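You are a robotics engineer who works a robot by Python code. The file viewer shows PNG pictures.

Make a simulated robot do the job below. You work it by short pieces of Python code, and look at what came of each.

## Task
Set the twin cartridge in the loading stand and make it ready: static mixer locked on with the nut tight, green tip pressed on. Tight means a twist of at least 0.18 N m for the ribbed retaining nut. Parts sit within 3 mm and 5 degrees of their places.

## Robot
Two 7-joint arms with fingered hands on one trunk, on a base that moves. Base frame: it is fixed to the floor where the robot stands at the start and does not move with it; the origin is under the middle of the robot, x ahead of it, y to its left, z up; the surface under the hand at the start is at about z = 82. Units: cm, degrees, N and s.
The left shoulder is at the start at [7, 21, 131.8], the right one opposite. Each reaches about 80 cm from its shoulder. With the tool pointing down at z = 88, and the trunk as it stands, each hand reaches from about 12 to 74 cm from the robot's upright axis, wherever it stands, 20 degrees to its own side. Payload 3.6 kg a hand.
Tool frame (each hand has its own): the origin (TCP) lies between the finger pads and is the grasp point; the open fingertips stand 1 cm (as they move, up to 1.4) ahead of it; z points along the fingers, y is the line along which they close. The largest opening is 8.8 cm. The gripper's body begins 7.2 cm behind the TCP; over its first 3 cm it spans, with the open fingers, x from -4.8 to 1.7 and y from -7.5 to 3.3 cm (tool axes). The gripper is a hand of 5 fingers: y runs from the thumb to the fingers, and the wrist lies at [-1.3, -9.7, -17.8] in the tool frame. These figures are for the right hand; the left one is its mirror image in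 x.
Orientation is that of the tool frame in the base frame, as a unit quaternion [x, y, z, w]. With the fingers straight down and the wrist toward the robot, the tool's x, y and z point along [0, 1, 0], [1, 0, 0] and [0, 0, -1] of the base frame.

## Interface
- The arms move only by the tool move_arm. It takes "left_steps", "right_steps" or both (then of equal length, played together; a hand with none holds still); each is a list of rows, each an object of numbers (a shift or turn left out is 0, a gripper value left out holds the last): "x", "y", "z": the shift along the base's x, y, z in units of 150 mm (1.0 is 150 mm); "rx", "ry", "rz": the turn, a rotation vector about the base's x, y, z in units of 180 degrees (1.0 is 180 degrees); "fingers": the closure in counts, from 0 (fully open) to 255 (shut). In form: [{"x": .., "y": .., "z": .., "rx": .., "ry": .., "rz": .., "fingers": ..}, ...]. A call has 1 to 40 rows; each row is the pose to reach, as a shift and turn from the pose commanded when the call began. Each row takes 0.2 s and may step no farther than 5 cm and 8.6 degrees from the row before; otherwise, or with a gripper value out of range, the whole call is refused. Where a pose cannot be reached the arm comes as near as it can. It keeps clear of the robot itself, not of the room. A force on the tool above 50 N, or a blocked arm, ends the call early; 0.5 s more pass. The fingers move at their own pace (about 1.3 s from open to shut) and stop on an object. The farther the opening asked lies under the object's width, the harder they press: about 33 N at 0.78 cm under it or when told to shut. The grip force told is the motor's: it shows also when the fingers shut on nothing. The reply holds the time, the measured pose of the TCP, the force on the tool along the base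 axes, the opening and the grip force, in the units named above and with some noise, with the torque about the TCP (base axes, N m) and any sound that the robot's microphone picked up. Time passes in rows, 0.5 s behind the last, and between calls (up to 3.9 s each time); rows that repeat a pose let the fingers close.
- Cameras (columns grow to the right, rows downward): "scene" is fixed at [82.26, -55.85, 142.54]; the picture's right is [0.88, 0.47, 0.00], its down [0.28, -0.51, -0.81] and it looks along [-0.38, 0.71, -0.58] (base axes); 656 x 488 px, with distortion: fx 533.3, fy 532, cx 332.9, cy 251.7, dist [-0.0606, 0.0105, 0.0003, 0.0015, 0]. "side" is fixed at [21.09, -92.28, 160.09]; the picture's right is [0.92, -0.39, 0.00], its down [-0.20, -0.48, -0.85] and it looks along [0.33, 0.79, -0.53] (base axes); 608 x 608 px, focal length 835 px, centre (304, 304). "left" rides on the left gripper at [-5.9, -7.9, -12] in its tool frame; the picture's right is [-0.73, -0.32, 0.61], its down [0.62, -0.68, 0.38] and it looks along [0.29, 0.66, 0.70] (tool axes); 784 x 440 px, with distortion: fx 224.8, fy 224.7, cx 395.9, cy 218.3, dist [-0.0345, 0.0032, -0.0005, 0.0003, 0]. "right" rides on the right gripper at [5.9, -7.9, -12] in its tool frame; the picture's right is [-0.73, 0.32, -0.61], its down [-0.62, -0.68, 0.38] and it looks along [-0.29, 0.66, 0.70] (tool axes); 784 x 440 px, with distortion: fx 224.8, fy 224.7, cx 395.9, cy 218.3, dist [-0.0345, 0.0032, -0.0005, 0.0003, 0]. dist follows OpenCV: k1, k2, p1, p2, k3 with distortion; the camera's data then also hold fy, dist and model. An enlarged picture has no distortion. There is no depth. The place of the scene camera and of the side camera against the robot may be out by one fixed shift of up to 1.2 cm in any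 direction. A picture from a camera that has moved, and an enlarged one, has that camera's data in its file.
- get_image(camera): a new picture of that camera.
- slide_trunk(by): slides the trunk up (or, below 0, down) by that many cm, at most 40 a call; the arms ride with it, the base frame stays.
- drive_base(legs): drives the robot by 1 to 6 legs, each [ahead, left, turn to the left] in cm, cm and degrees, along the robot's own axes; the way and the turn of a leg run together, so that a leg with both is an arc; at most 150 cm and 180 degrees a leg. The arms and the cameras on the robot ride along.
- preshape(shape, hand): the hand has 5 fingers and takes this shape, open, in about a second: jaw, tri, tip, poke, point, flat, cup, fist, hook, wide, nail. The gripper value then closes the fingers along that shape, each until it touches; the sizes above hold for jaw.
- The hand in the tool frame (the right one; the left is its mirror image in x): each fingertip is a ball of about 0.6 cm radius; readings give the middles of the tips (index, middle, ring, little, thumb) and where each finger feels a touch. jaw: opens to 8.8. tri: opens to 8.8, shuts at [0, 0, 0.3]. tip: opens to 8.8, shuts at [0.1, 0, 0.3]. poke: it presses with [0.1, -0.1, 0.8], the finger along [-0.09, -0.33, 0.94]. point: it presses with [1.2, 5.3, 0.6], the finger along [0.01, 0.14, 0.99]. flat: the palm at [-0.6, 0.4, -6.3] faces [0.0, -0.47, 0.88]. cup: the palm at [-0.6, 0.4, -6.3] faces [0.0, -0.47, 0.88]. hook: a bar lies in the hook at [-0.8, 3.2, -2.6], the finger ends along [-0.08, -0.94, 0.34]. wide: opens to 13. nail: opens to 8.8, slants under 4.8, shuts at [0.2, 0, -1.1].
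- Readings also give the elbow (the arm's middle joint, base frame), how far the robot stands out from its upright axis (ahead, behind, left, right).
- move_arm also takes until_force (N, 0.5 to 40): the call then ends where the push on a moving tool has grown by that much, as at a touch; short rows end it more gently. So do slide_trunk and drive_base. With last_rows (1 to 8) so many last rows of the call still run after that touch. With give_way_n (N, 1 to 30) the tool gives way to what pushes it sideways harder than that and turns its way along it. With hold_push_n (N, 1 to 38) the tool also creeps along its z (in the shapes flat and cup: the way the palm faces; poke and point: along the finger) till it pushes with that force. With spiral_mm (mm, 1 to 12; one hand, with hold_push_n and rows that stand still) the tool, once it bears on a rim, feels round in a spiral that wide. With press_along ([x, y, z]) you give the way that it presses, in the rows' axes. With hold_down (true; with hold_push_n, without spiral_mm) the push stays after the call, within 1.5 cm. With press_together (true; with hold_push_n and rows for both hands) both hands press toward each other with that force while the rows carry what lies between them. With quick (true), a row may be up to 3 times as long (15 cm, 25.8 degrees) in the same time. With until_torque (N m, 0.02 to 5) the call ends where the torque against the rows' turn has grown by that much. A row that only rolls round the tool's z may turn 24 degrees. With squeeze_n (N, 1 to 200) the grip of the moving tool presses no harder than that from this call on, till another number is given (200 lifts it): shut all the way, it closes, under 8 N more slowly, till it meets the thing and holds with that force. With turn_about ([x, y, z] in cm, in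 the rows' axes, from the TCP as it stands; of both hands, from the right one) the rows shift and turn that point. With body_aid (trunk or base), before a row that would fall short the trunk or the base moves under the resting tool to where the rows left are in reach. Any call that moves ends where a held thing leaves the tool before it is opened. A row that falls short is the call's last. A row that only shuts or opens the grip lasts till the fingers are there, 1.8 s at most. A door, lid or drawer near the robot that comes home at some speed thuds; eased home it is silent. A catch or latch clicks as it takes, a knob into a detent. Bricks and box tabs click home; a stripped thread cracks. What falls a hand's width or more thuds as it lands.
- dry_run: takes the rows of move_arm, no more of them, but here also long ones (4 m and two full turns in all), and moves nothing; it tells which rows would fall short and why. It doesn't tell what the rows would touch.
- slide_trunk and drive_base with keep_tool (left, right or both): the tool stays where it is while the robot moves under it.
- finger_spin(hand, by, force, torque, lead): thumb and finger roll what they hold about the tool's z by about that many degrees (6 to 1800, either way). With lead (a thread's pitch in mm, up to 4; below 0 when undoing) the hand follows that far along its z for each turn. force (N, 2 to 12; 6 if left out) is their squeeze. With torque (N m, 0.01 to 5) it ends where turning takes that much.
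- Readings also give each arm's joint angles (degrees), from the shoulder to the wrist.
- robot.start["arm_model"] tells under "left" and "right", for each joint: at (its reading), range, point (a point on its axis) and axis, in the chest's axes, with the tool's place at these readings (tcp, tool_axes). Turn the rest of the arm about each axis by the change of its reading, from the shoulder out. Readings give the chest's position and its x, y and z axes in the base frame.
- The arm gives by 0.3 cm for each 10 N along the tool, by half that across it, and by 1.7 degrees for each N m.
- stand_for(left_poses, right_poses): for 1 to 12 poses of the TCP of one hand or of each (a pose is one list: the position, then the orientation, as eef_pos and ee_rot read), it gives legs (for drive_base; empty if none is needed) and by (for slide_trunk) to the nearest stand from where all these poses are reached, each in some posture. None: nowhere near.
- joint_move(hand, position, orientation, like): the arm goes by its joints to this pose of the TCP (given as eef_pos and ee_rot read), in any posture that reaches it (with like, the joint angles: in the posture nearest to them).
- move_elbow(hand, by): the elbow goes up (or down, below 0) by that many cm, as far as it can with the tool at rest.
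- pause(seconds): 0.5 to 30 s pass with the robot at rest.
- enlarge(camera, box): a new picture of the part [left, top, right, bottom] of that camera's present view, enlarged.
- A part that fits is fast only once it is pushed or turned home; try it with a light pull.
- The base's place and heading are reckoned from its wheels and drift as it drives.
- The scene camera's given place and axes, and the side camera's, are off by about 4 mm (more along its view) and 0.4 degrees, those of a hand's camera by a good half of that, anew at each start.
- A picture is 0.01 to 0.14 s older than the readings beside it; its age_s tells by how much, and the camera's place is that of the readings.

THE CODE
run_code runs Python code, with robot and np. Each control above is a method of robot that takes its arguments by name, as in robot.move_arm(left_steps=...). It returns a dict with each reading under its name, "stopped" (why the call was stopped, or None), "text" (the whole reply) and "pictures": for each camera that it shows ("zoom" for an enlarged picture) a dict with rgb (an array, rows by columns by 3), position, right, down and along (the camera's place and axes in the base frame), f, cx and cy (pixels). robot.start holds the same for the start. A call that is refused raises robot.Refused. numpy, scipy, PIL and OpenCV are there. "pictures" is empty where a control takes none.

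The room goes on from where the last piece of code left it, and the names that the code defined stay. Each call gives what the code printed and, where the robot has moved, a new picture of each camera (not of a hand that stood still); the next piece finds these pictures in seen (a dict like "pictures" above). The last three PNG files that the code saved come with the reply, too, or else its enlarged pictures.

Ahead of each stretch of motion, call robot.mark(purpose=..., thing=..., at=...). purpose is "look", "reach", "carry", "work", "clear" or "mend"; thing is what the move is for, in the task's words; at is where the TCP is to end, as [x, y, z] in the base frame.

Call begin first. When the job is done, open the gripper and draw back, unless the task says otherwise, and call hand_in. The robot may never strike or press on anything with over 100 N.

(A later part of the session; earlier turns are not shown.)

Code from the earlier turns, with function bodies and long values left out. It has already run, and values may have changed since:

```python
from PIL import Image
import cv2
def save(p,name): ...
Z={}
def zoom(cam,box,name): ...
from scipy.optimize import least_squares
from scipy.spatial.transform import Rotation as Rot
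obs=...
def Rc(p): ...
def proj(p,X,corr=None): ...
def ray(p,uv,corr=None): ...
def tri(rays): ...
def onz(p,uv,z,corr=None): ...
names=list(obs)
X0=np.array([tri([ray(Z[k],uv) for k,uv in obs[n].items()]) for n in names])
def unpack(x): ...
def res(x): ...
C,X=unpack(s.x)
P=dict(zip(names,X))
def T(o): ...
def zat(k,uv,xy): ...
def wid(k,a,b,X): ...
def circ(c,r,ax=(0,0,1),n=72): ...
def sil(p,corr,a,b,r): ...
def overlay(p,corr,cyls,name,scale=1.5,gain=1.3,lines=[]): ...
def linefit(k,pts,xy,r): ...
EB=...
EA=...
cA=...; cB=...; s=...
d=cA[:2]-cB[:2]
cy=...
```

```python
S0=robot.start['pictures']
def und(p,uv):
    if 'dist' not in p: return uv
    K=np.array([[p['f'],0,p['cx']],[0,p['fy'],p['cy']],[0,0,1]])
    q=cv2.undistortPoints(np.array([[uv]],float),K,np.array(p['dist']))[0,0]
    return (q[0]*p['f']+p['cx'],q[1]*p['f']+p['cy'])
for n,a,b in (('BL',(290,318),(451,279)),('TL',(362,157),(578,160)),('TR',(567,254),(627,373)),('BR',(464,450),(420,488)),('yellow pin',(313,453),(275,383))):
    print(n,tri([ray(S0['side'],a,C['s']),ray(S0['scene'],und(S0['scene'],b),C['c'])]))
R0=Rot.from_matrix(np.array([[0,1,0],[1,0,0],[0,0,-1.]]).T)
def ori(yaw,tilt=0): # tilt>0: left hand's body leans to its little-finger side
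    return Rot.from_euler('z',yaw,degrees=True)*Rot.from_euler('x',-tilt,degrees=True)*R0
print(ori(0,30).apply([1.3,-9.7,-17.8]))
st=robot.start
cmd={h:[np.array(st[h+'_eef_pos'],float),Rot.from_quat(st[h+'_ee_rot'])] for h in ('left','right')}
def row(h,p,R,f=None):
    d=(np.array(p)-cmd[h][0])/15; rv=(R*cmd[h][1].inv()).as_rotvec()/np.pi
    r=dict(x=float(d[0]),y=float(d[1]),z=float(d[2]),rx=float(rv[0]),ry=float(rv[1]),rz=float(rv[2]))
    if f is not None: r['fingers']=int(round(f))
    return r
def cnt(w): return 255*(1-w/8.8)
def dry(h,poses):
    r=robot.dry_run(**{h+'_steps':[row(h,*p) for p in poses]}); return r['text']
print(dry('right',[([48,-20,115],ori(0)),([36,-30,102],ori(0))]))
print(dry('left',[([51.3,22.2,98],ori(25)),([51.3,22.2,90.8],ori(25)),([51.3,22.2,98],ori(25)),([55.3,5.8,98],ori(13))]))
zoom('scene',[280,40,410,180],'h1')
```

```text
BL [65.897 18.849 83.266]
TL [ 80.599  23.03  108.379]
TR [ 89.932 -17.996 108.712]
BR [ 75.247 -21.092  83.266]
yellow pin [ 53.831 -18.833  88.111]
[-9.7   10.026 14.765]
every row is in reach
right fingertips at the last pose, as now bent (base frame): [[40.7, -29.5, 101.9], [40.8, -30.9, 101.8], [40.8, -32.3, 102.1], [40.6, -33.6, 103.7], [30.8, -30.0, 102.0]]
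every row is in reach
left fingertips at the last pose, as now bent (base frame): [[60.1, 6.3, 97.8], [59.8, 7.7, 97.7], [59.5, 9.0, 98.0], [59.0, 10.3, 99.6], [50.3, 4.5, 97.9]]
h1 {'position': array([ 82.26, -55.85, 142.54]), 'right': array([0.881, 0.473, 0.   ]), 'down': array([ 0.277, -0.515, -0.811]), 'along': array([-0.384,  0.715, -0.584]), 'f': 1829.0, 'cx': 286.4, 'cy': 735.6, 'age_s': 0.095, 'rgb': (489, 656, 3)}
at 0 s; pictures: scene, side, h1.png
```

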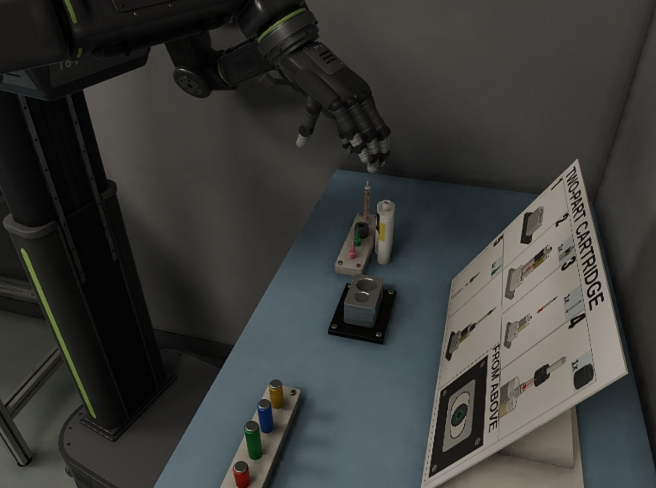

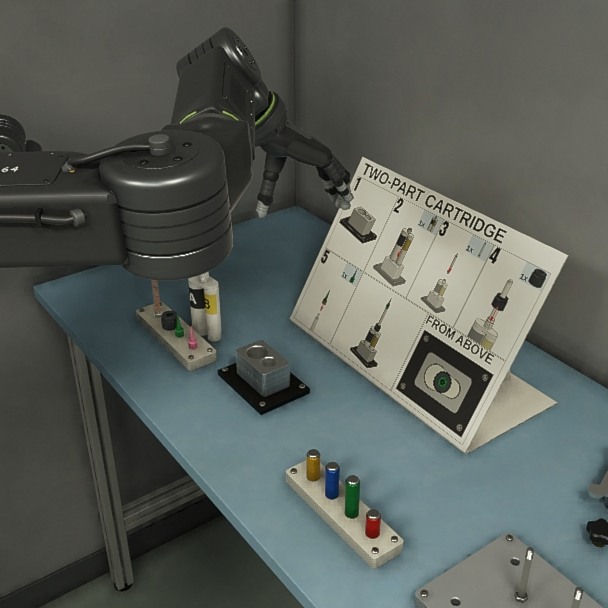

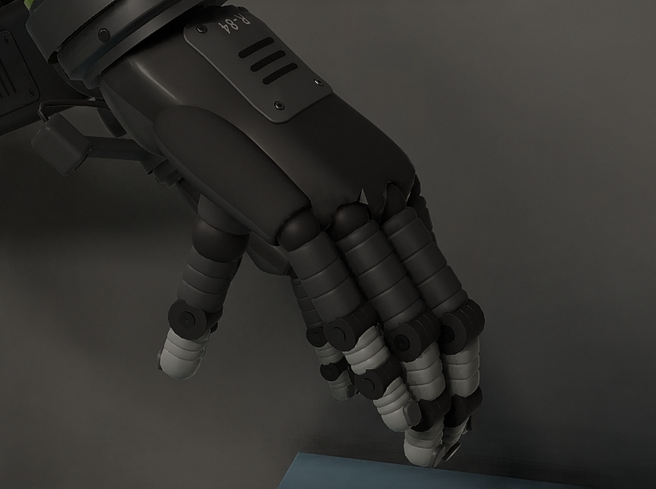

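```python
AM=robot.start['arm_model']
def fk(h,q,chest=np.array([0.29,0.06,131.81])):
    m=AM[h]; R=Rot.identity(); t=np.zeros(3); pts=[]
    for a0,a,pt,ax in zip(m['at'],q,m['point'],m['axis']):
        pt=np.array(pt); pts.append(R.apply(pt)+t+chest)
        Ri=Rot.from_rotvec(np.array(ax)/np.linalg.norm(ax)*np.radians(a-a0))
        t=R.apply(pt-Ri.apply(pt))+t; R=R*Ri
    return R.apply(m['tcp'])+t+chest, R*Rot.from_matrix(np.array(m['tool_axes']).T), np.array(pts)
def ik(h,p,R,q0):
    rg=np.array(AM[h]['range']); mid=rg.mean(1); hw=(rg[:,1]-rg[:,0])/2
    def f(q):
        a,b,_=fk(h,q); return np.r_[a-p,np.degrees((b*R.inv()).as_rotvec())*0.5,0.1*((q-mid)/hw)**5,0.001*(q-q0)]
    s=least_squares(f,np.clip(q0,rg[:,0]+.1,rg[:,1]-.1),bounds=(rg[:,0],rg[:,1])); return s.x,np.linalg.norm(s.fun[:6])
q=np.array(AM['left']['at'])
q,e=ik('left',np.array([51.3,22.2,91]),ori(25),q);print(q.round(),e)
q,e=ik('left',np.array([55.3,5.8,93]),ori(13),q);print(q.round(),e)
q1,e=ik('left',np.array([55.6,4.4,108]),ori(13),q);print(q1.round(),e)
q1,e=ik('left',np.array([46.2,23,85.4]),ori(13,30),q);print('nut pick',q1.round(),e)
for rng in (range(0,131,15),range(0,-100,-15)):
    qq=q.copy()
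    for y in rng:
        qq,e=ik('left',np.array([55.6,4.4,95.5]),ori(y,30),qq);print(y,qq.round(),round(e,2),fk('left',qq)[2][[3,5]].round().ravel())
```

```text
[  7.  -5.   1. 103. -19. -75.  22.] 0.0009890324882323512
[ 17. -13. -16.  89. -25. -76.  29.] 0.0010746671002148753
[ 21. -23. -11. 100. -32. -81.  17.] 5.497907785653493
nut pick [ -9.  12.   7. 100.  36. -51.  11.] 0.00035584881937382186
0 [ 17.   6. -18.  94.  23. -64.  29.] 0.0 [ 19.  23. 103.  46.  14. 110.]
15 [ 15.   5. -22.  98.   6. -64.  50.] 0.0 [ 18.  23. 103.  44.  12. 110.]
30 [ 13.   0. -24.  99. -11. -68.  66.] 0.0 [ 17.  20. 103.  42.   8. 110.]
45 [ 11.  -8. -23.  97. -28. -72.  77.] 0.0 [ 16.  16. 103.  42.   5. 110.]
60 [ 12. -16. -21.  92. -44. -76.  90.] 0.0 [ 16.  12. 104.  42.   1. 110.]
75 [ 14. -23. -18.  84. -57. -81. 103.] 0.0 [ 17.   8. 105.  43.  -2. 110.]
90 [ 16. -23. -17.  78. -61. -81. 118.] 3.95 [ 17.   8. 106.  44.  -3. 108.]
105 [ 18. -23. -14.  71. -63. -81. 131.] 8.19 [ 19.   8. 106.  46.  -2. 106.]
120 [  75.  -21. -147.   22.  102.  -81.  172.] 7.82 [ 34.   9. 122.  56.  -6. 109.]
0 [ 17.   6. -18.  94.  23. -64.  29.] 0.0 [ 19.  23. 103.  46.  14. 110.]
-15 [ 26.  16. -28.  87.  44. -60.  19.] 0.0 [ 22.  28. 106.  49.  17. 110.]
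-30 [ 35.  21. -37.  78.  65. -59.   3.] 0.0 [ 26.  30. 109.  52.  18. 110.]
-45 [ 45.  22. -48.  66.  84. -62. -17.] 0.0 [ 29.  30. 113.  56.  18. 110.]
-60 [ 57.  19. -64.  50. 104. -67. -37.] 0.0 [ 33.  28. 117.  59.  18. 110.]
-75 [ 68.   5. -83.  20. 125. -79. -62.] 0.01 [ 36.  21. 120.  63.  16. 110.]
-90 [  75.    1. -126.   20.  164.  -81.  -77.] 2.37 [ 36.  19. 123.  63.  14. 111.]
at 0 s; pictures: none, as the robot has not moved
```

```python
for z,tl in ((98.5,0),(103,0),(107,0),(107,15),(107,30)):
    for y in (13,0,-15,-30,-45):
        qq,e=ik('left',np.array([55.6,4.4,z]),ori(y,tl),q);print(z,tl,y,qq.round(),round(e,2))
qr=np.array(AM['right']['at'])
for pt,y in (([52,-16,114],0),([46,-24,110],0),([42,-30,106],0),([36,-30,102],0)):
    qr,e=ik('right',np.array(pt,float),ori(y),qr);print(pt,qr.round(),round(e,2),fk('right',qr)[2][[3,5]].round().ravel())
print(dry('left',[([51.3,22.2,98.5],ori(25)),([55.3,5.8,98.5],ori(13)),([55.6,4.4,103],ori(0)),([55.6,4.4,107],ori(-15)),([55.6,4.4,107],ori(0,30)),([55.6,4.4,107],ori(40,30))]))
```

```text
98.5 0 13 [ 19. -22. -10.  93. -32. -81.  20.] 0.0
98.5 0 0 [ 19. -17. -11.  95. -20. -81.   9.] 0.0
98.5 0 -15 [ 20. -16.  -8.  96.  -9. -81.  -7.] 0.01
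98.5 0 -30 [ 38.  21. -46.  94.  31. -71.  17.] 0.0
98.5 0 -45 [ 39.  21. -44.  91.  43. -69.  -3.] 0.0
103 0 13 [ 20. -23. -11.  97. -33. -81.  18.] 2.57
103 0 0 [ 20. -23.  -8.  99. -24. -81.   4.] 1.98
103 0 -15 [ 21. -23.  -4.  99. -14. -81. -13.] 2.24
103 0 -30 [ 49.  26. -56.  98.  39. -72.  26.] 0.0
103 0 -45 [ 48.  26. -51.  94.  49. -70.   5.] 0.0
107 0 13 [ 21. -23. -11. 100. -32. -81.  17.] 4.92
107 0 0 [ 21. -23.  -8. 101. -24. -81.   3.] 4.37
107 0 -15 [ 22. -23.  -5. 101. -14. -81. -12.] 4.62
107 0 -30 [ 23. -23.  -1.  99.  -5. -81. -27.] 5.76
107 0 -45 [ 56.  29. -56.  97.  55. -71.  10.] 0.0
107 15 13 [ 19. -23.  -6. 105. -20. -81.  19.] 3.28
107 15 0 [ 20. -23.  -2. 104. -10. -81.   5.] 3.88
107 15 -15 [ 51.  30. -53. 101.  45. -72.  45.] 0.0
107 15 -30 [ 50.  28. -48.  96.  56. -71.  24.] 0.0
107 15 -45 [ 53.  27. -48.  89.  69. -71.   4.] 0.0
107 30 13 [ 18. -23.  -0. 109.  -6. -81.  20.] 1.46
107 30 0 [ 37.  26. -38. 106.  36. -71.  56.] 0.0
107 30 -15 [ 39.  25. -36.  99.  51. -69.  36.] 0.0
107 30 -30 [ 44.  26. -38.  90.  67. -70.  17.] 0.0
107 30 -45 [ 52.  25. -44.  79.  82. -72.  -2.] 0.0
[52, -16, 114] [ 106.   49. -110.  119. -121.   67. -102.] 0.0 [ 28. -42. 137.  42. -17. 132.]
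[46, -24, 110] [ 101.   70. -112.  132. -130.   64. -107.] 0.0 [ 20. -49. 133.  36. -25. 128.]
[42, -30, 106] [  88.   85. -107.  135. -137.   57. -115.] 0.0 [ 12. -51. 131.  32. -31. 124.]
[36, -30, 102] [  74.   92. -106.  142. -153.   54. -107.] 0.0 [  8. -52. 131.  26. -31. 120.]
every row is in reach
left fingertips at the last pose, as now bent (base frame): [[59.6, 7.0, 107.1], [58.9, 8.0, 106.3], [58.0, 9.0, 105.9], [56.6, 10.3, 106.6], [51.7, 1.0, 106.9]]
at 0 s; pictures: scene, side
```

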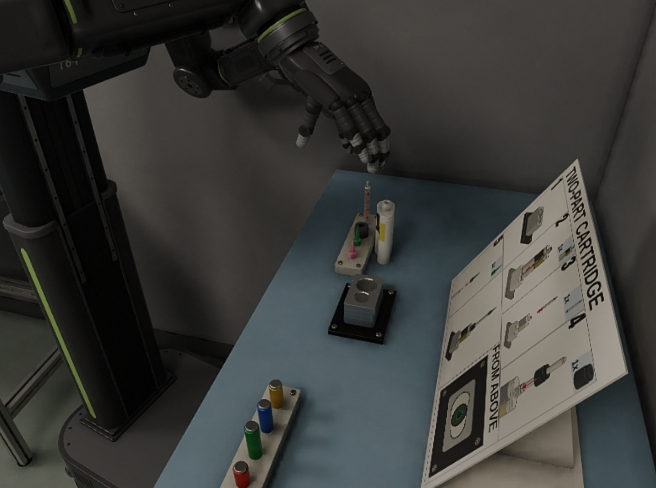

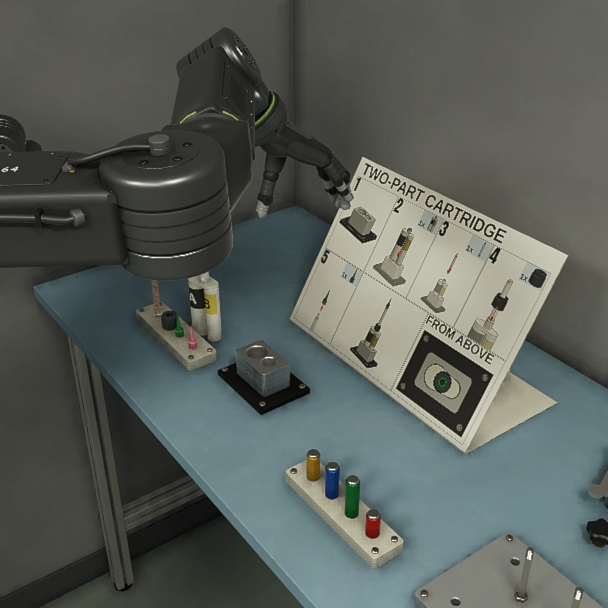

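```python
from scipy.spatial.transform import Slerp
from scipy.interpolate import CubicSpline, PchipInterpolator
last={}
def brief(r,h='left'):
    print('t',r.get('time_s'),'stop',r.get('stopped'),'| pos',r[h+'_eef_pos'],'F',r[h+'_wrist_force'],'T',r[h+'_torque'],'w',r[h+'_gripper_width'],'gf',r[h+'_finger_force'])
def path(h,wps,n=None,vmax=3.0,wmax=7.0,f0=None,f1=None,fr=(0,1),nmin=2):
    """smooth path from the commanded pose through waypoints [(p,R),..]; eased at both ends"""
    ps=np.array([cmd[h][0]]+[np.array(w[0],float) for w in wps]); Rs=Rot.concatenate([cmd[h][1]]+[w[1] for w in wps])
    seg=np.array([max(np.linalg.norm(ps[i+1]-ps[i])/vmax,np.degrees((Rs[i+1]*Rs[i].inv()).magnitude())/wmax,1e-3) for i in range(len(wps))])
    u=np.r_[0,np.cumsum(seg)]; fp=PchipInterpolator(u,ps); sl=Slerp(u,Rs)
    N=n or max(nmin,int(np.ceil(u[-1]*1.25)))
    while True:
        t=np.arange(1,N+1)/N; a=0.2
        s=np.where(t<a,t*t/(2*a*(1-a)),np.where(t>1-a,1-(1-t)**2/(2*a*(1-a)),(t-a/2)/(1-a)))
        uu=np.clip(s*u[-1],0,u[-1]); pp=fp(uu); RR=sl(uu)
        dp=np.linalg.norm(np.diff(np.vstack([ps[:1],pp]),axis=0),axis=1).max()
        al=Rot.concatenate([Rs[0],RR]); dr=np.degrees((al[1:]*al[:-1].inv()).magnitude()).max()
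        if dp<4.8 and dr<8.4: break
        N+=1
    out=[]
    for i in range(N):
        f=None
        if f1 is not None: f=f1 if f0 is None else f0+(f1-f0)*np.clip((t[i]-fr[0])/(fr[1]-fr[0]),0,1)
        out.append((pp[i],RR[i],f))
    return out
def go(L=None,Rr=None,full=False,**kw):
    global last
    a={}
    if L: a['left_steps']=[row('left',*p) for p in L]
    if Rr: a['right_steps']=[row('right',*p) for p in Rr]
    r=robot.move_arm(**a,**kw); last=r
    for h,PP in (('left',L),('right',Rr)):
        if PP:
            if r['stopped'] or kw.get('hold_push_n') or kw.get('give_way_n'): cmd[h]=[np.array(r[h+'_eef_pos'],float),Rot.from_quat(r[h+'_ee_rot'])]
            else: cmd[h]=[np.array(PP[-1][0],float),PP[-1][1]]
    if full: print(r['text'])
    else: brief(r)
    return r
A0=np.array([51.32,22.22]); YAW_C=25.5
robot.mark(purpose='reach',thing='twin cartridge',at=[51.3,22.2,90.6])
r=robot.preshape(shape='tri',hand='left'); print(r['left_fingertips'],r['left_eef_pos'])
L=path('left',[([*A0,96.5],ori(YAW_C))],n=12,f0=0,f1=cnt(6.0))
L=[(np.array([p[0],p[1],max(p[2],98.37-1.87*(i/11)**4)]),R,f) for i,(p,R,f) in enumerate(L)]
Rr=path('right',[([38,-30,102],ori(0))],n=12)
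r=go(L,Rr,full=True)
```

```text
[[-0.7, 4.92, 0.25], [0.7, 4.96, 0.31], [2.03, -0.63, -4.19], [3.09, -0.68, -4.65], [-0.01, -5.04, 0.04]] [35.64, 29.55, 98.41]
time_s: 2.5
left_eef_pos: [39.63, 27.69, 98.31]
left_ee_rot: [0.669, 0.743, -0.003, -0.003]
left_wrist_force: [0.7, 0.0, 0.8]
left_torque: [0.03, 0.0, -0.03]
left_gripper_width: 7.09
left_finger_force: 17.8
left_shape: tri
left_fingertips: [[-0.81, 3.71, 0.59], [0.73, 3.78, 0.26], [2.13, -0.63, -4.74], [3.02, -0.72, -5.31], [0.02, -3.2, 0.43]]
left_joint angles: [-12.8, 37.1, -1.8, 134.8, 18.7, -81.3, 32.0]
left_elbow: [4.59, 39.42, 107.06]
right_eef_pos: [52.63, -12.98, 112.97]
right_ee_rot: [0.707, 0.707, 0.001, 0.001]
right_wrist_force: [0.4, 0.2, 0.5]
right_torque: [0.02, 0.02, -0.02]
right_gripper_width: 8.77
right_finger_force: 0.1
right_shape: jaw
right_fingertips: [[0.49, 5.0, 0.15], [-1.01, 4.95, 0.35], [-2.27, 4.96, 0.01], [-3.62, 4.82, -1.63], [-0.08, -5.06, 0.05]]
right_joint angles: [101.0, 44.6, -104.8, 117.3, -123.6, 70.9, -98.9]
right_elbow: [30.64, -41.03, 135.81]
left joints allow a turn about the tool's z of: [240.0, 0.0]
right joints allow a turn about the tool's z of: [90.0, -50.0]
the left forearm leant on something, up to 33 N
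trunk travel left (down, up): [-85.4, 8.6]
robot x, y, heading: [0.21, -0.27, 0.0]
stands out: [58.9, 26.7, 47.0, 47.3]
chest position: [0.34, 0.05, 131.78]
chest axes: [[1.0, -0.0001, -0.0026], [0.0001, 1.0, -0.0005], [0.0026, 0.0005, 1.0]]
stops so far: 1
stopped in row 6 (left hand): the arm was blocked (forearm on something outside); the commanded pose is now the measured one
at 2 s; pictures: scene, right, left, side
```

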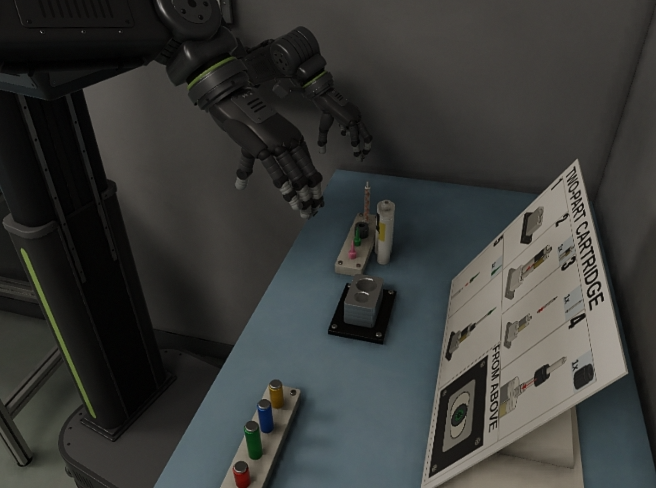

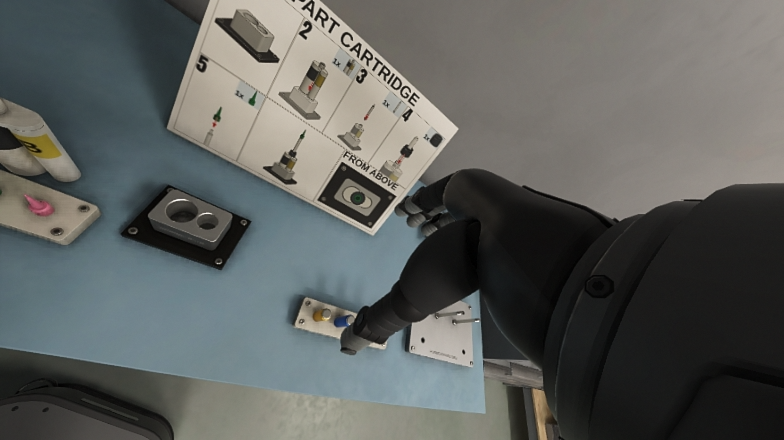

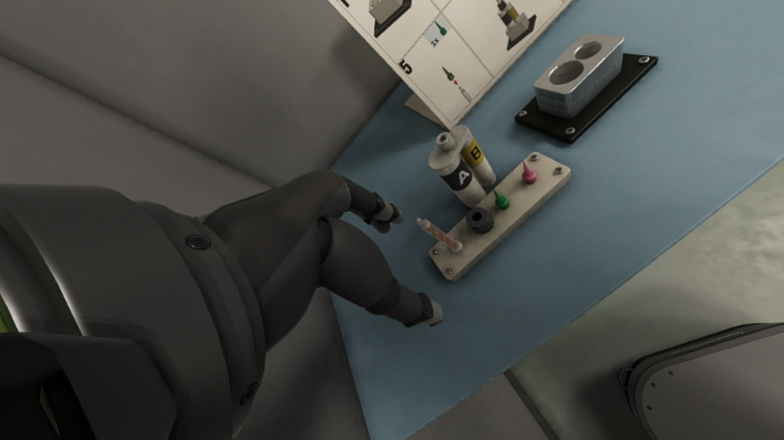

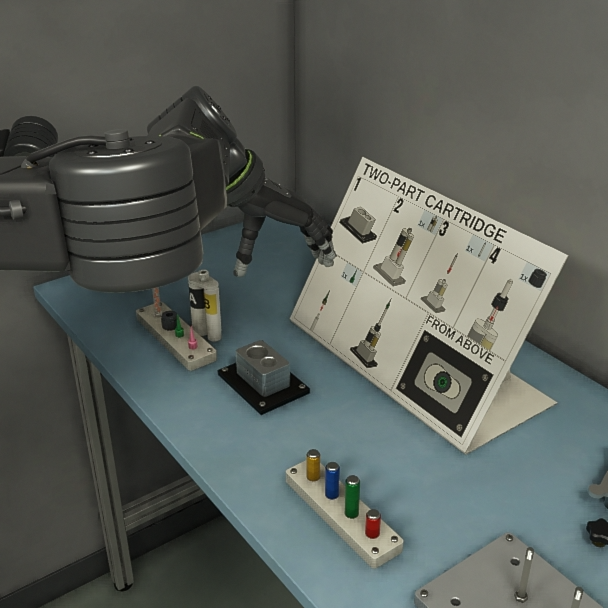

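```python
print({k:(v if k!='pictures' else 0) for k,v in last.items() if k!='text'})
print('table corners',onz(S0['side'],(34,287),82.28,C['s']),onz(S0['side'],(297,207),82.28,C['s']),onz(S0['side'],(312,600),82.28,C['s']),onz(S0['scene'],und(S0['scene'],(337,170)),82.28,C['c']))
for uv in ((507,370),(560,438)): print('floor line L',onz(S0['left'],und(S0['left'],uv),0,C['l']))
for uv in ((5,575),(100,540),(0,602),(60,575)): print('floor line S',onz(S0['side'],uv,0,C['s']))
for uv in ((160,338),(222,350)): print('floor line C',onz(S0['scene'],und(S0['scene'],uv),0,C['c']))
print('room corner',tri([ray(S0['side'],(295,100),C['s']),ray(S0['left'],und(S0['left'],(150,118)),C['l'])]))
# corner as the meeting of two vertical planes
c1,d1=ray(S0['side'],(295,100),C['s']); c2,d2=ray(S0['left'],und(S0['left'],(150,118)),C['l'])
t=np.linalg.solve(np.c_[d1[:2],-d2[:2]],c2[:2]-c1[:2]); print(c1[:2]+t[0]*d1[:2])
d=robot.dry_run(left_steps=[row('left',[51.3,22.2,97],ori(25))]); print({k:(v if k!='pictures' else 0) for k,v in d.items()})
zoom('scene',[100,0,400,225],'h2')
```

```text
{'stopped': 'stopped in row 6 (left hand): the arm was blocked (forearm on something outside); the commanded pose is now the measured one', 'time_s': 2.5, 'left_eef_pos': [39.63, 27.69, 98.31], 'left_ee_rot': [0.669, 0.743, -0.003, -0.003], 'left_wrist_force': [0.7, 0.0, 0.8], 'left_torque': [0.03, 0.0, -0.03], 'left_gripper_width': 7.09, 'left_finger_force': 17.8, 'left_shape': 'tri', 'left_fingertips': [[-0.81, 3.71, 0.59], [0.73, 3.78, 0.26], [2.13, -0.63, -4.74], [3.02, -0.72, -5.31], [0.02, -3.2, 0.43]], 'left_joint angles': [-12.8, 37.1, -1.8, 134.8, 18.7, -81.3, 32.0], 'left_elbow': [4.59, 39.42, 107.06], 'right_eef_pos': [52.63, -12.98, 112.97], 'right_ee_rot': [0.707, 0.707, 0.001, 0.001], 'right_wrist_force':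 [0.4, 0.2, 0.5], 'right_torque': [0.02, 0.02, -0.02], 'right_gripper_width': 8.77, 'right_finger_force': 0.1, 'right_shape': 'jaw', 'right_fingertips': [[0.49, 5.0, 0.15], [-1.01, 4.95, 0.35], [-2.27, 4.96, 0.01], [-3.62, 4.82, -1.63], [-0.08, -5.06, 0.05]], 'right_joint angles': [101.0, 44.6, -104.8, 117.3, -123.6, 70.9, -98.9], 'right_elbow': [30.64, -41.03, 135.81], "left joints allow a turn about the tool's z of": [240.0, 0.0], "right joints allow a turn about the tool's z of": [90.0, -50.0], 'the left forearm leant on something, up to 33 N': '', 'trunk travel left (down, up)': [-85.4, 8.6], 'robot x, y, heading': [0.21, -0.27, 0.0], 'stands out': [58.9, 26.7, 47.0, 47.3], 'chest position': [0.34, 0.05, 131.78], 'chest axes': [[1.0, -0.0001, -0.0026], [0.0001, 1.0, -0.0005], [0.0026, 0.0005, 1.0]], 'stops so far': 1, 'stopped in row 6 (left hand)': 'the arm was blocked (forearm on something outside); the commanded pose is now the measured one', 'pictures': 0}
table corners [27.182 48.06  82.28 ] [84.701 61.157 82.28 ] [ 46.647 -35.284  82.28 ] [27.593 48.139 82.28 ]
floor line L [29.448 54.3    0.   ]
floor line L [ 6.831 50.074  0.   ]
floor line S [ 8.555 60.268  0.   ]
floor line S [31.624 62.406  0.   ]
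floor line S [ 6.65 52.63  0.  ]
floor line S [20.663 55.174  0.   ]
floor line C [-42.081  38.209   0.   ]
floor line C [-17.7    44.492   0.   ]
room corner [ 78.177  51.907 113.523]
[82.933 57.713]
{'stopped': None, 'text': 'every row is in reach\nleft fingertips at the last pose, as now bent (base frame): [[54.7, 23.0, 96.5], [54.1, 24.3, 96.8], [49.6, 23.7, 101.8], [49.1, 24.5, 102.3], [48.1, 20.7, 96.6]]', 'every row is in reach': '', 'left fingertips at the last pose, as now bent (base frame)': [[54.7, 23.0, 96.5], [54.1, 24.3, 96.8], [49.6, 23.7, 101.8], [49.1, 24.5, 102.3], [48.1, 20.7, 96.6]], 'pictures': 0}
h2 {'position': array([ 82.26, -55.85, 142.54]), 'right': array([0.881, 0.473, 0.   ]), 'down': array([ 0.277, -0.515, -0.811]), 'along': array([-0.384,  0.715, -0.584]), 'f': 1121.7, 'cx': 508.5, 'cy': 545.0, 'age_s': 0.078, 'rgb': (489, 656, 3)}
at 2 s; pictures: scene, side, h2.png
```

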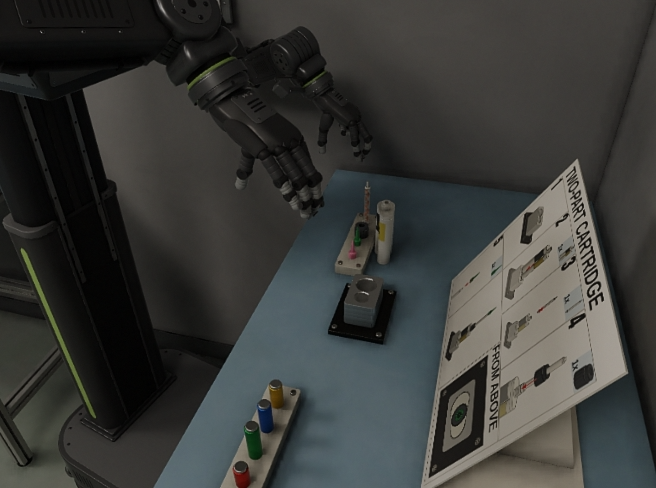

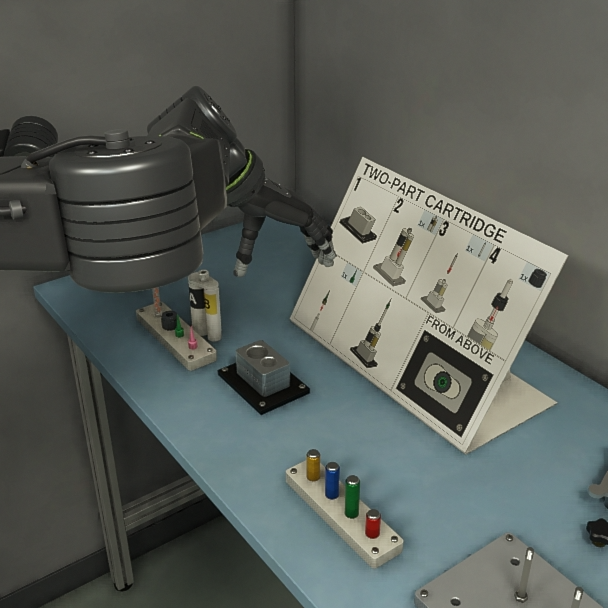

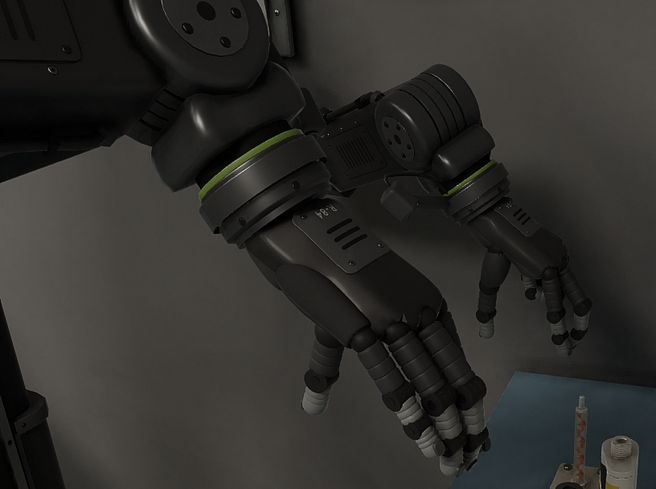

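```python
def wallgap(pt): return ((47.0+0.23*pt[0])-pt[1])*np.cos(np.radians(13))-8
def worst(p,R,sy):
    S=np.array([7,sy,131.8]); W=np.array(p)+R.apply([1.3,-9.7,-17.8]); a,b=30.9,29.3
    D=np.linalg.norm(W-S); u=(W-S)/D; s=(a*a-b*b+D*D)/(2*D); r=np.sqrt(max(a*a-s*s,0))
    return round(min(wallgap(x) for x in circ(S+s*u,r,u)),1),round(D,1)
poses={'cart':([51.3,22.2,97],ori(25)),'mix0':([45.3,27.3,97],ori(0)),'mix-20':([45.3,27.3,97],ori(-20)),'nut':([46.2,23,90],ori(13,30)),'tip':([46.9,19.8,90],ori(-10)),'hi':([55.6,4.4,107],ori(-20))}
for sy in (21,13,9,6):
    print(sy,{k:worst(*v,sy) for k,v in poses.items()})
for dy in (-10,-14):
  for rng in (range(0,131,20),range(0,-100,-15)):
    qq=q.copy()
    for y in rng:
        qq,e=ik('left',np.array([55.6,4.4-dy,95.5]),ori(y,30),qq);print(dy,y,qq.round(),round(e,2))
```

```text
21 {'cart': (np.float64(1.7), np.float64(38.9)), 'mix0': (np.float64(-6.4), np.float64(34.1)), 'mix-20': (np.float64(-7.2), np.float64(35.8)), 'nut': (np.float64(-5.3), np.float64(39.7)), 'tip': (np.float64(-1.1), np.float64(38.9)), 'hi': (np.float64(11.2), np.float64(42.3))}
13 {'cart': (np.float64(4.9), np.float64(39.4)), 'mix0': (np.float64(-1.1), np.float64(36.7)), 'mix-20': (np.float64(-1.4), np.float64(39.0)), 'nut': (np.float64(0.3), np.float64(42.4)), 'tip': (np.float64(2.9), np.float64(40.1)), 'hi': (np.float64(12.5), np.float64(40.7))}
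9 {'cart': (np.float64(7.1), np.float64(40.2)), 'mix0': (np.float64(2.1), np.float64(38.6)), 'mix-20': (np.float64(2.0), np.float64(41.1)), 'nut': (np.float64(3.6), np.float64(44.2)), 'tip': (np.float64(5.5), np.float64(41.2)), 'hi': (np.float64(13.7), np.float64(40.5))}
6 {'cart': (np.float64(9.0), np.float64(41.1)), 'mix0': (np.float64(4.6), np.float64(40.2)), 'mix-20': (np.float64(4.7), np.float64(42.8)), 'nut': (np.float64(6.2), np.float64(45.7)), 'tip': (np.float64(7.7), np.float64(42.3)), 'hi': (np.float64(14.8), np.float64(40.6))}
-10 0 [ 15.  16. -10.  95.  37. -65.  20.] 0.0
-10 20 [ 11.  13. -13. 102.  14. -64.  47.] 0.0
-10 40 [  8.   3. -12. 105. -10. -68.  63.] 0.0
-10 60 [  8.  -9. -10. 101. -34. -72.  78.] 0.0
-10 80 [ 12. -19.  -8.  93. -53. -78.  95.] 0.0
-10 100 [ 16. -23.  -4.  83. -65. -81. 114.] 2.81
-10 120 [ 23. -23.   3.  70. -69. -81. 133.] 8.2
-10 0 [ 15.  16. -10.  95.  37. -65.  20.] 0.0
-10 -15 [ 24.  27. -22.  87.  58. -61.   9.] 0.0
-10 -30 [ 34.  32. -34.  77.  78. -61.  -8.] 0.0
-10 -45 [ 46.  33. -50.  64.  96. -64. -27.] 0.0
-10 -60 [ 60.  29. -71.  48. 116. -70. -48.] 0.0
-10 -75 [  74.   14. -119.   21.  161.  -81.  -74.] 0.1
-10 -90 [  79.   14. -128.   30.  164.  -81.  -83.] 2.68
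-14 0 [ 15.  20.  -7.  94.  42. -65.  16.] 0.0
-14 20 [ 10.  18.  -9. 102.  20. -63.  43.] 0.0
-14 40 [  8.   8.  -8. 105.  -4. -68.  61.] 0.0
-14 60 [  8.  -7.  -5. 103. -29. -71.  73.] 0.0
-14 80 [ 11. -16.  -4.  97. -50. -76.  90.] 0.0
-14 100 [ 17. -23.   1.  86. -65. -81. 109.] 1.21
-14 120 [ 23. -23.   8.  73. -70. -81. 128.] 6.41
-14 0 [ 15.  20.  -7.  94.  42. -65.  16.] 0.0
-14 -15 [ 23.  31. -19.  85.  64. -61.   4.] 0.0
-14 -30 [ 34.  36. -33.  74.  83. -62. -14.] 0.0
-14 -45 [ 48.  36. -51.  61. 102. -66. -33.] 0.0
-14 -60 [ 62.  31. -75.  44. 122. -73. -53.] 0.0
-14 -75 [  75.   19. -123.   25.  164.  -81.  -77.] 0.66
-14 -90 [  80.   19. -130.   32.  164.  -81.  -85.] 3.19
at 2 s; pictures: none, as the robot has not moved
```

```python
def zoom_at(cam,X,half,name,ref=None,quiet=True):
    p=ref or robot.get_image(camera=cam)['pictures'][cam]
    R=Rc(p); q=(np.array(X)-p['position'])@R; x,y=q[0]/q[2],q[1]/q[2]
    if 'dist' in p:
        k=p['dist']; r2=x*x+y*y; s=1+k[0]*r2+k[1]*r2*r2
        x,y=x*s+2*k[2]*x*y+k[3]*(r2+2*x*x), y*s+k[2]*(r2+2*y*y)+2*k[3]*x*y
    u,v=p['f']*x+p['cx'],p['f']*y+p['cy']; H,W=p['rgb'].shape[:2]
    hw,hh=half*W/H,half
    u=np.clip(u,hw,W-hw); v=np.clip(v,hh,H-hh)
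    r=robot.enlarge(camera=cam,box=[int(u-hw),int(v-hh),int(u+hw),int(v+hh)]); z=r['pictures']['zoom']; Z[name]=z; save(z,name+'.png'); return z
POSE={}
zoom_at('left',[47,21,85],80,'l4'); zoom_at('left',[55.6,4.4,85],60,'l5'); POSE['l4']=POSE['l5']=(last['left_eef_pos'],last['left_ee_rot'])
robot.mark(purpose='mend',thing='room for the left elbow beside the wall',at=[39.6,14.7,98.3])
r=robot.drive_base(legs=[[0,-13,0]]); last=r; print(r['text'])
for h in ('left','right'): cmd[h]=[np.array(r[h+'_eef_pos'],float),Rot.from_quat(r[h+'_ee_rot'])]
```

```text
time_s: 4.7
left_eef_pos: [39.36, 14.84, 98.24]
left_ee_rot: [0.668, 0.744, -0.004, -0.002]
left_wrist_force: [-0.5, -0.6, -0.8]
left_torque: [-0.02, 0.01, -0.05]
left_gripper_width: 7.71
left_finger_force: 0.1
left_shape: tri
left_fingertips: [[-0.7, 3.93, 0.46], [0.73, 4.27, 0.28], [2.13, -0.63, -4.74], [3.21, -0.64, -5.12], [0.0, -4.3, 0.26]]
left_joint angles: [-13.1, 37.1, -1.4, 135.0, 19.3, -81.1, 32.0]
left_elbow: [4.02, 26.56, 107.17]
right_eef_pos: [52.62, -25.35, 113.17]
right_ee_rot: [0.705, 0.709, 0.002, 0.001]
right_wrist_force: [0.2, 0.5, 0.1]
right_torque: [-0.02, 0.0, -0.02]
right_gripper_width: 8.77
right_finger_force: 0.0
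right_shape: jaw
right_fingertips: [[0.49, 5.0, 0.15], [-1.01, 4.95, 0.35], [-2.27, 4.96, 0.01], [-3.62, 4.82, -1.63], [-0.08, -5.06, 0.05]]
right_joint angles: [101.0, 44.5, -104.7, 117.3, -123.7, 71.0, -98.9]
right_elbow: [30.94, -53.11, 135.63]
trunk travel left (down, up): [-85.4, 8.6]
robot x, y, heading: [-0.2, -12.69, 0.4]
stands out: [58.9, 26.7, 47.0, 47.3]
chest position: [0.28, -12.82, 131.78]
chest axes: [[1.0, 0.0045, -0.002], [-0.0045, 1.0, -0.0003], [0.002, 0.0003, 1.0]]
stops so far: 1
at 5 s; pictures: scene, right, left, side, l4.png, l5.png
```

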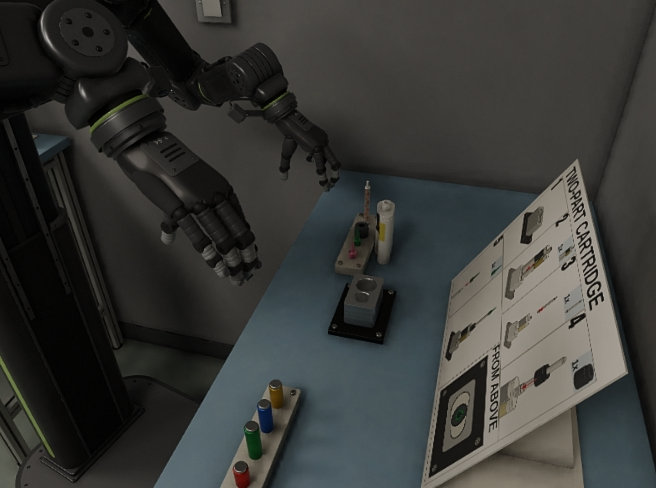

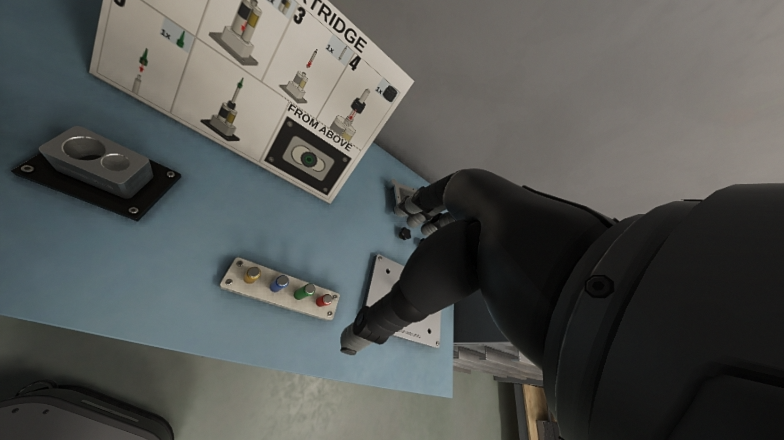

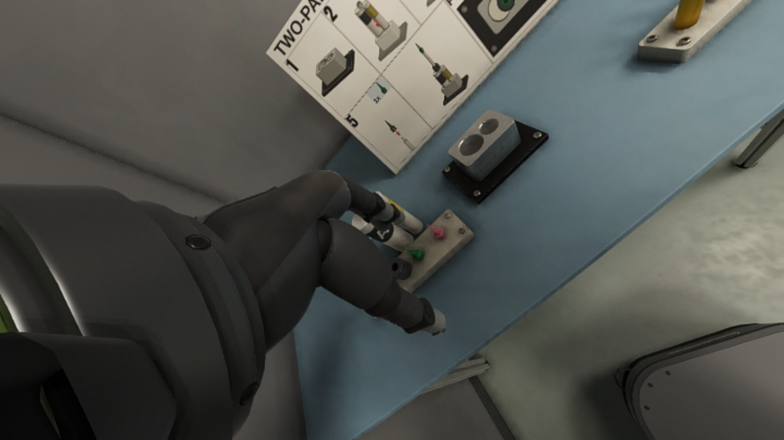

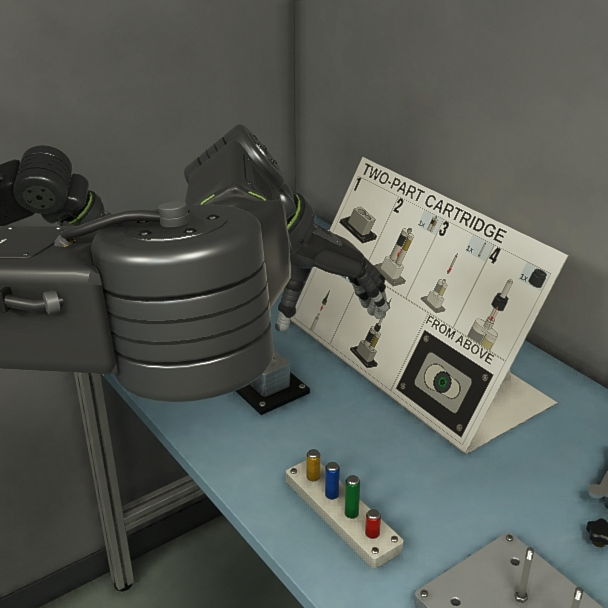

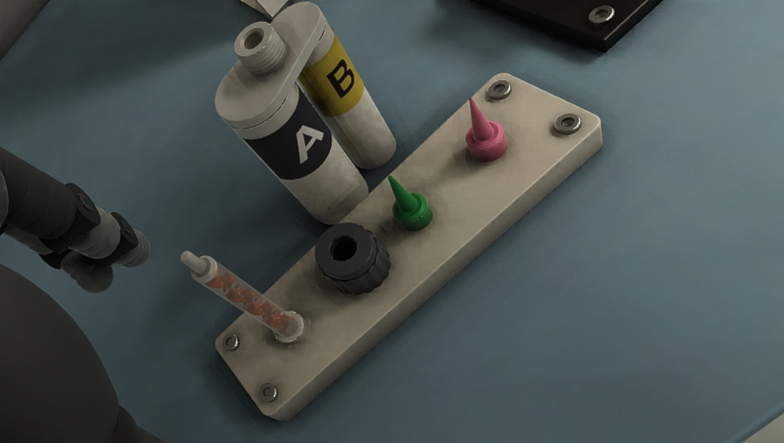

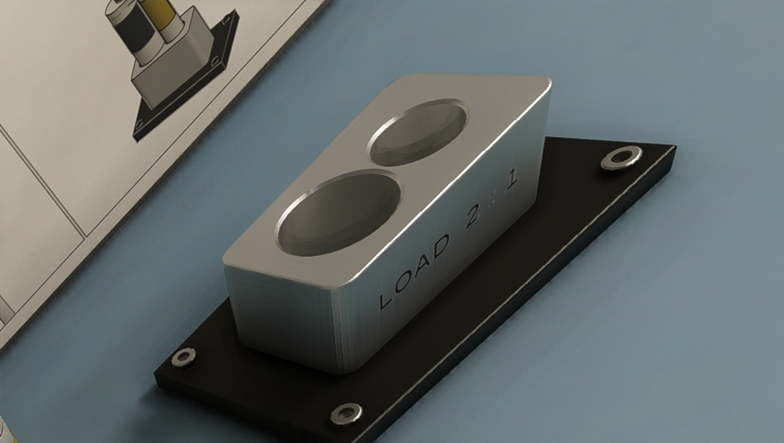

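```python
zoom_at('left',[48,16,85],50,'l6'); zoom_at('left',[55.6,4.4,85],55,'l7'); POSE['l6']=POSE['l7']=(last['left_eef_pos'],last['left_ee_rot'])
zoom('scene',[170,0,330,120],'h3')
```

```text
h3 {'position': array([ 82.26, -55.85, 142.54]), 'right': array([0.881, 0.473, 0.   ]), 'down': array([ 0.277, -0.515, -0.811]), 'along': array([-0.384,  0.715, -0.584]), 'f': 2084.0, 'cx': 659.0, 'cy': 1006.5, 'age_s': 0.075, 'rgb': (489, 656, 3)}
at 5 s; pictures: l6.png, l7.png, h3.png
```

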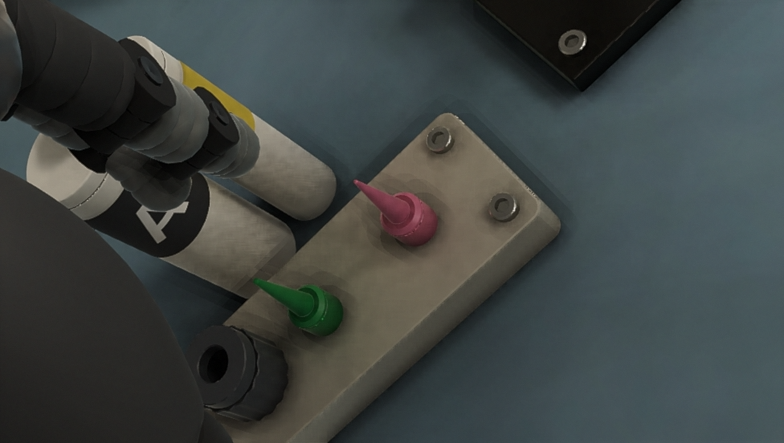

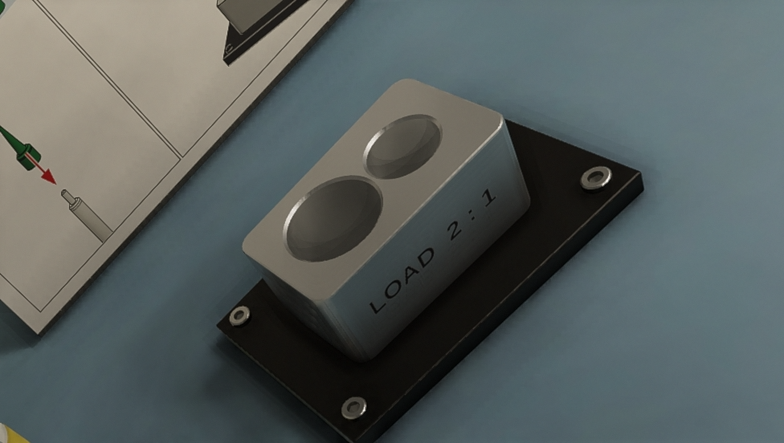

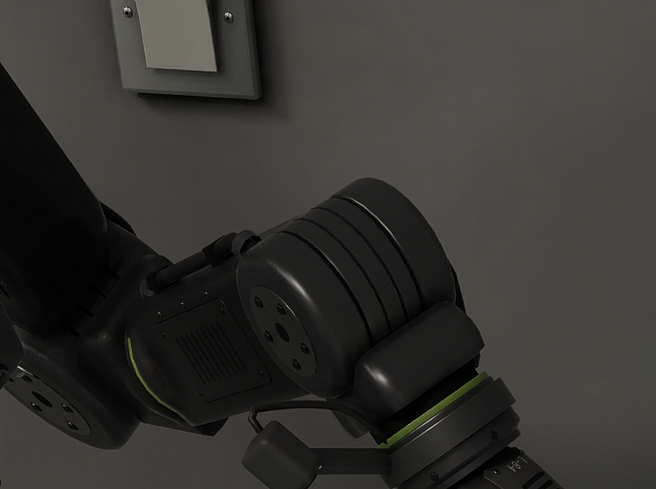

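```python
new={'l4':{'RNR':(567,123),'RFR':(499,89),'RNL':(268,392),'RFL':(231,342),'pink':(473,98),'green':(391,177),'nut':(343,249),'mix':(186,256),'noz':(253,39),'SNL':(601,14)},
'l5':{'SNL':(346,413),'SNR':(622,157),'SFL':(184,356),'HA':(340,212),'HB':(417,132)},
'l6':{'RNR':(503,206),'RFR':(439,139),'SNL':(572,41),'pink':(357,182),'green':(257,282),'nut':(213,363)},
'l7':{'SNL':(354,408),'SNR':(596,177),'SFL':(239,315),'HA':(333,218),'HB':(402,146)}}
def pnp(o,wr=0.3):
    f=lambda x:np.r_[np.concatenate([proj(Z[k],P[n],x)-uv for k in o for n,uv in o[k].items()]),x[3:5]/wr,x[5]/1.0]
    s=least_squares(f,np.zeros(6)); return s.x,np.sqrt(np.mean(s.fun[:-3]**2))
old={k:{n:o[k] for n,o in obs.items() if k in o} for k in ('l1','l2','l3')}
print(pnp(old))
print(pnp({k:new[k] for k in ('l4','l5')}))
print(pnp({k:new[k] for k in ('l6','l7')}))
for k in ('l4','l6'):
    p,qq=POSE[k]; R=Rot.from_quat(qq); print(R.inv().apply(Z[k]['position']-np.array(p)))
print(R0.inv().apply(Z['l1']['position']-np.array(robot.start['left_eef_pos'])))
```

```text
(array([-0.129,  0.098,  0.269,  0.049,  0.03 , -0.011]), np.float64(0.4237823155167774))
(array([-0.171,  0.117,  0.341, -0.047,  0.118,  0.072]), np.float64(0.8303045681057245))
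(array([-0.074,  0.154,  0.302, -0.135,  0.165,  0.018]), np.float64(0.4696700626071043))
[ -6.152  -8.008 -11.855]
[ -5.974  -7.918 -12.058]
[ -6.13  -7.88 -11.89]
at 5 s; pictures: none, as the robot has not moved
```

```python
robot.mark(purpose='reach',thing='twin cartridge',at=[51.3,22.2,90.6])
L=path('left',[([*A0,96.5],ori(YAW_C))],n=12,f1=cnt(6.0))
L=[(np.array([p[0],p[1],max(p[2],98.24-1.74*(i/11)**4)]),R,f) for i,(p,R,f) in enumerate(L)]
Rr=path('right',[([38,-42,102],ori(0))],n=12)
r=go(L,Rr,full=True)
zoom_at('left',[50.5,21,89],70,'l8'); POSE['l8']=(last['left_eef_pos'],last['left_ee_rot'])
zoom_at('scene',[51,22,94],50,'c3');zoom_at('side',[51,22,94],60,'s6')
```

```text
time_s: 8.3
left_eef_pos: [51.25, 22.36, 96.56]
left_ee_rot: [0.534, 0.845, 0.0, -0.001]
left_wrist_force: [0.3, 1.3, 0.3]
left_torque: [-0.03, -0.03, 0.02]
left_gripper_width: 6.21
left_finger_force: 0.1
left_shape: tri
left_fingertips: [[-0.65, 3.58, 0.31], [0.78, 3.54, 0.24], [2.13, -0.63, -4.74], [3.21, -0.64, -5.12], [0.04, -3.74, 0.37]]
left_joint angles: [16.1, 50.5, -25.0, 106.4, 22.3, -74.6, 56.3]
left_elbow: [15.2, 31.13, 112.87]
right_eef_pos: [38.0, -42.08, 101.87]
right_ee_rot: [0.708, 0.707, 0.0, 0.0]
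right_wrist_force: [-0.7, -0.5, -0.4]
right_torque: [-0.02, -0.02, -0.01]
right_gripper_width: 8.77
right_finger_force: 0.1
right_shape: jaw
right_fingertips: [[0.49, 5.0, 0.15], [-1.01, 4.95, 0.35], [-2.27, 4.96, 0.01], [-3.62, 4.82, -1.63], [-0.08, -5.06, 0.05]]
right_joint angles: [88.6, 88.0, -119.3, 140.0, -152.5, 54.9, -105.4]
right_elbow: [10.83, -64.25, 130.25]
left joints allow a turn about the tool's z of: [120.0, -10.0]
right joints allow a turn about the tool's z of: [40.0, -30.0]
trunk travel left (down, up): [-85.4, 8.6]
robot x, y, heading: [-0.2, -12.69, 0.4]
stands out: [56.8, 26.7, 51.7, 58.2]
chest position: [0.27, -12.78, 131.82]
chest axes: [[1.0, 0.0044, -0.0018], [-0.0044, 1.0, 0.0001], [0.0018, -0.0001, 1.0]]
stops so far: 1
at 8 s; pictures: scene, right, left, side, l8.png, c3.png, s6.png
```

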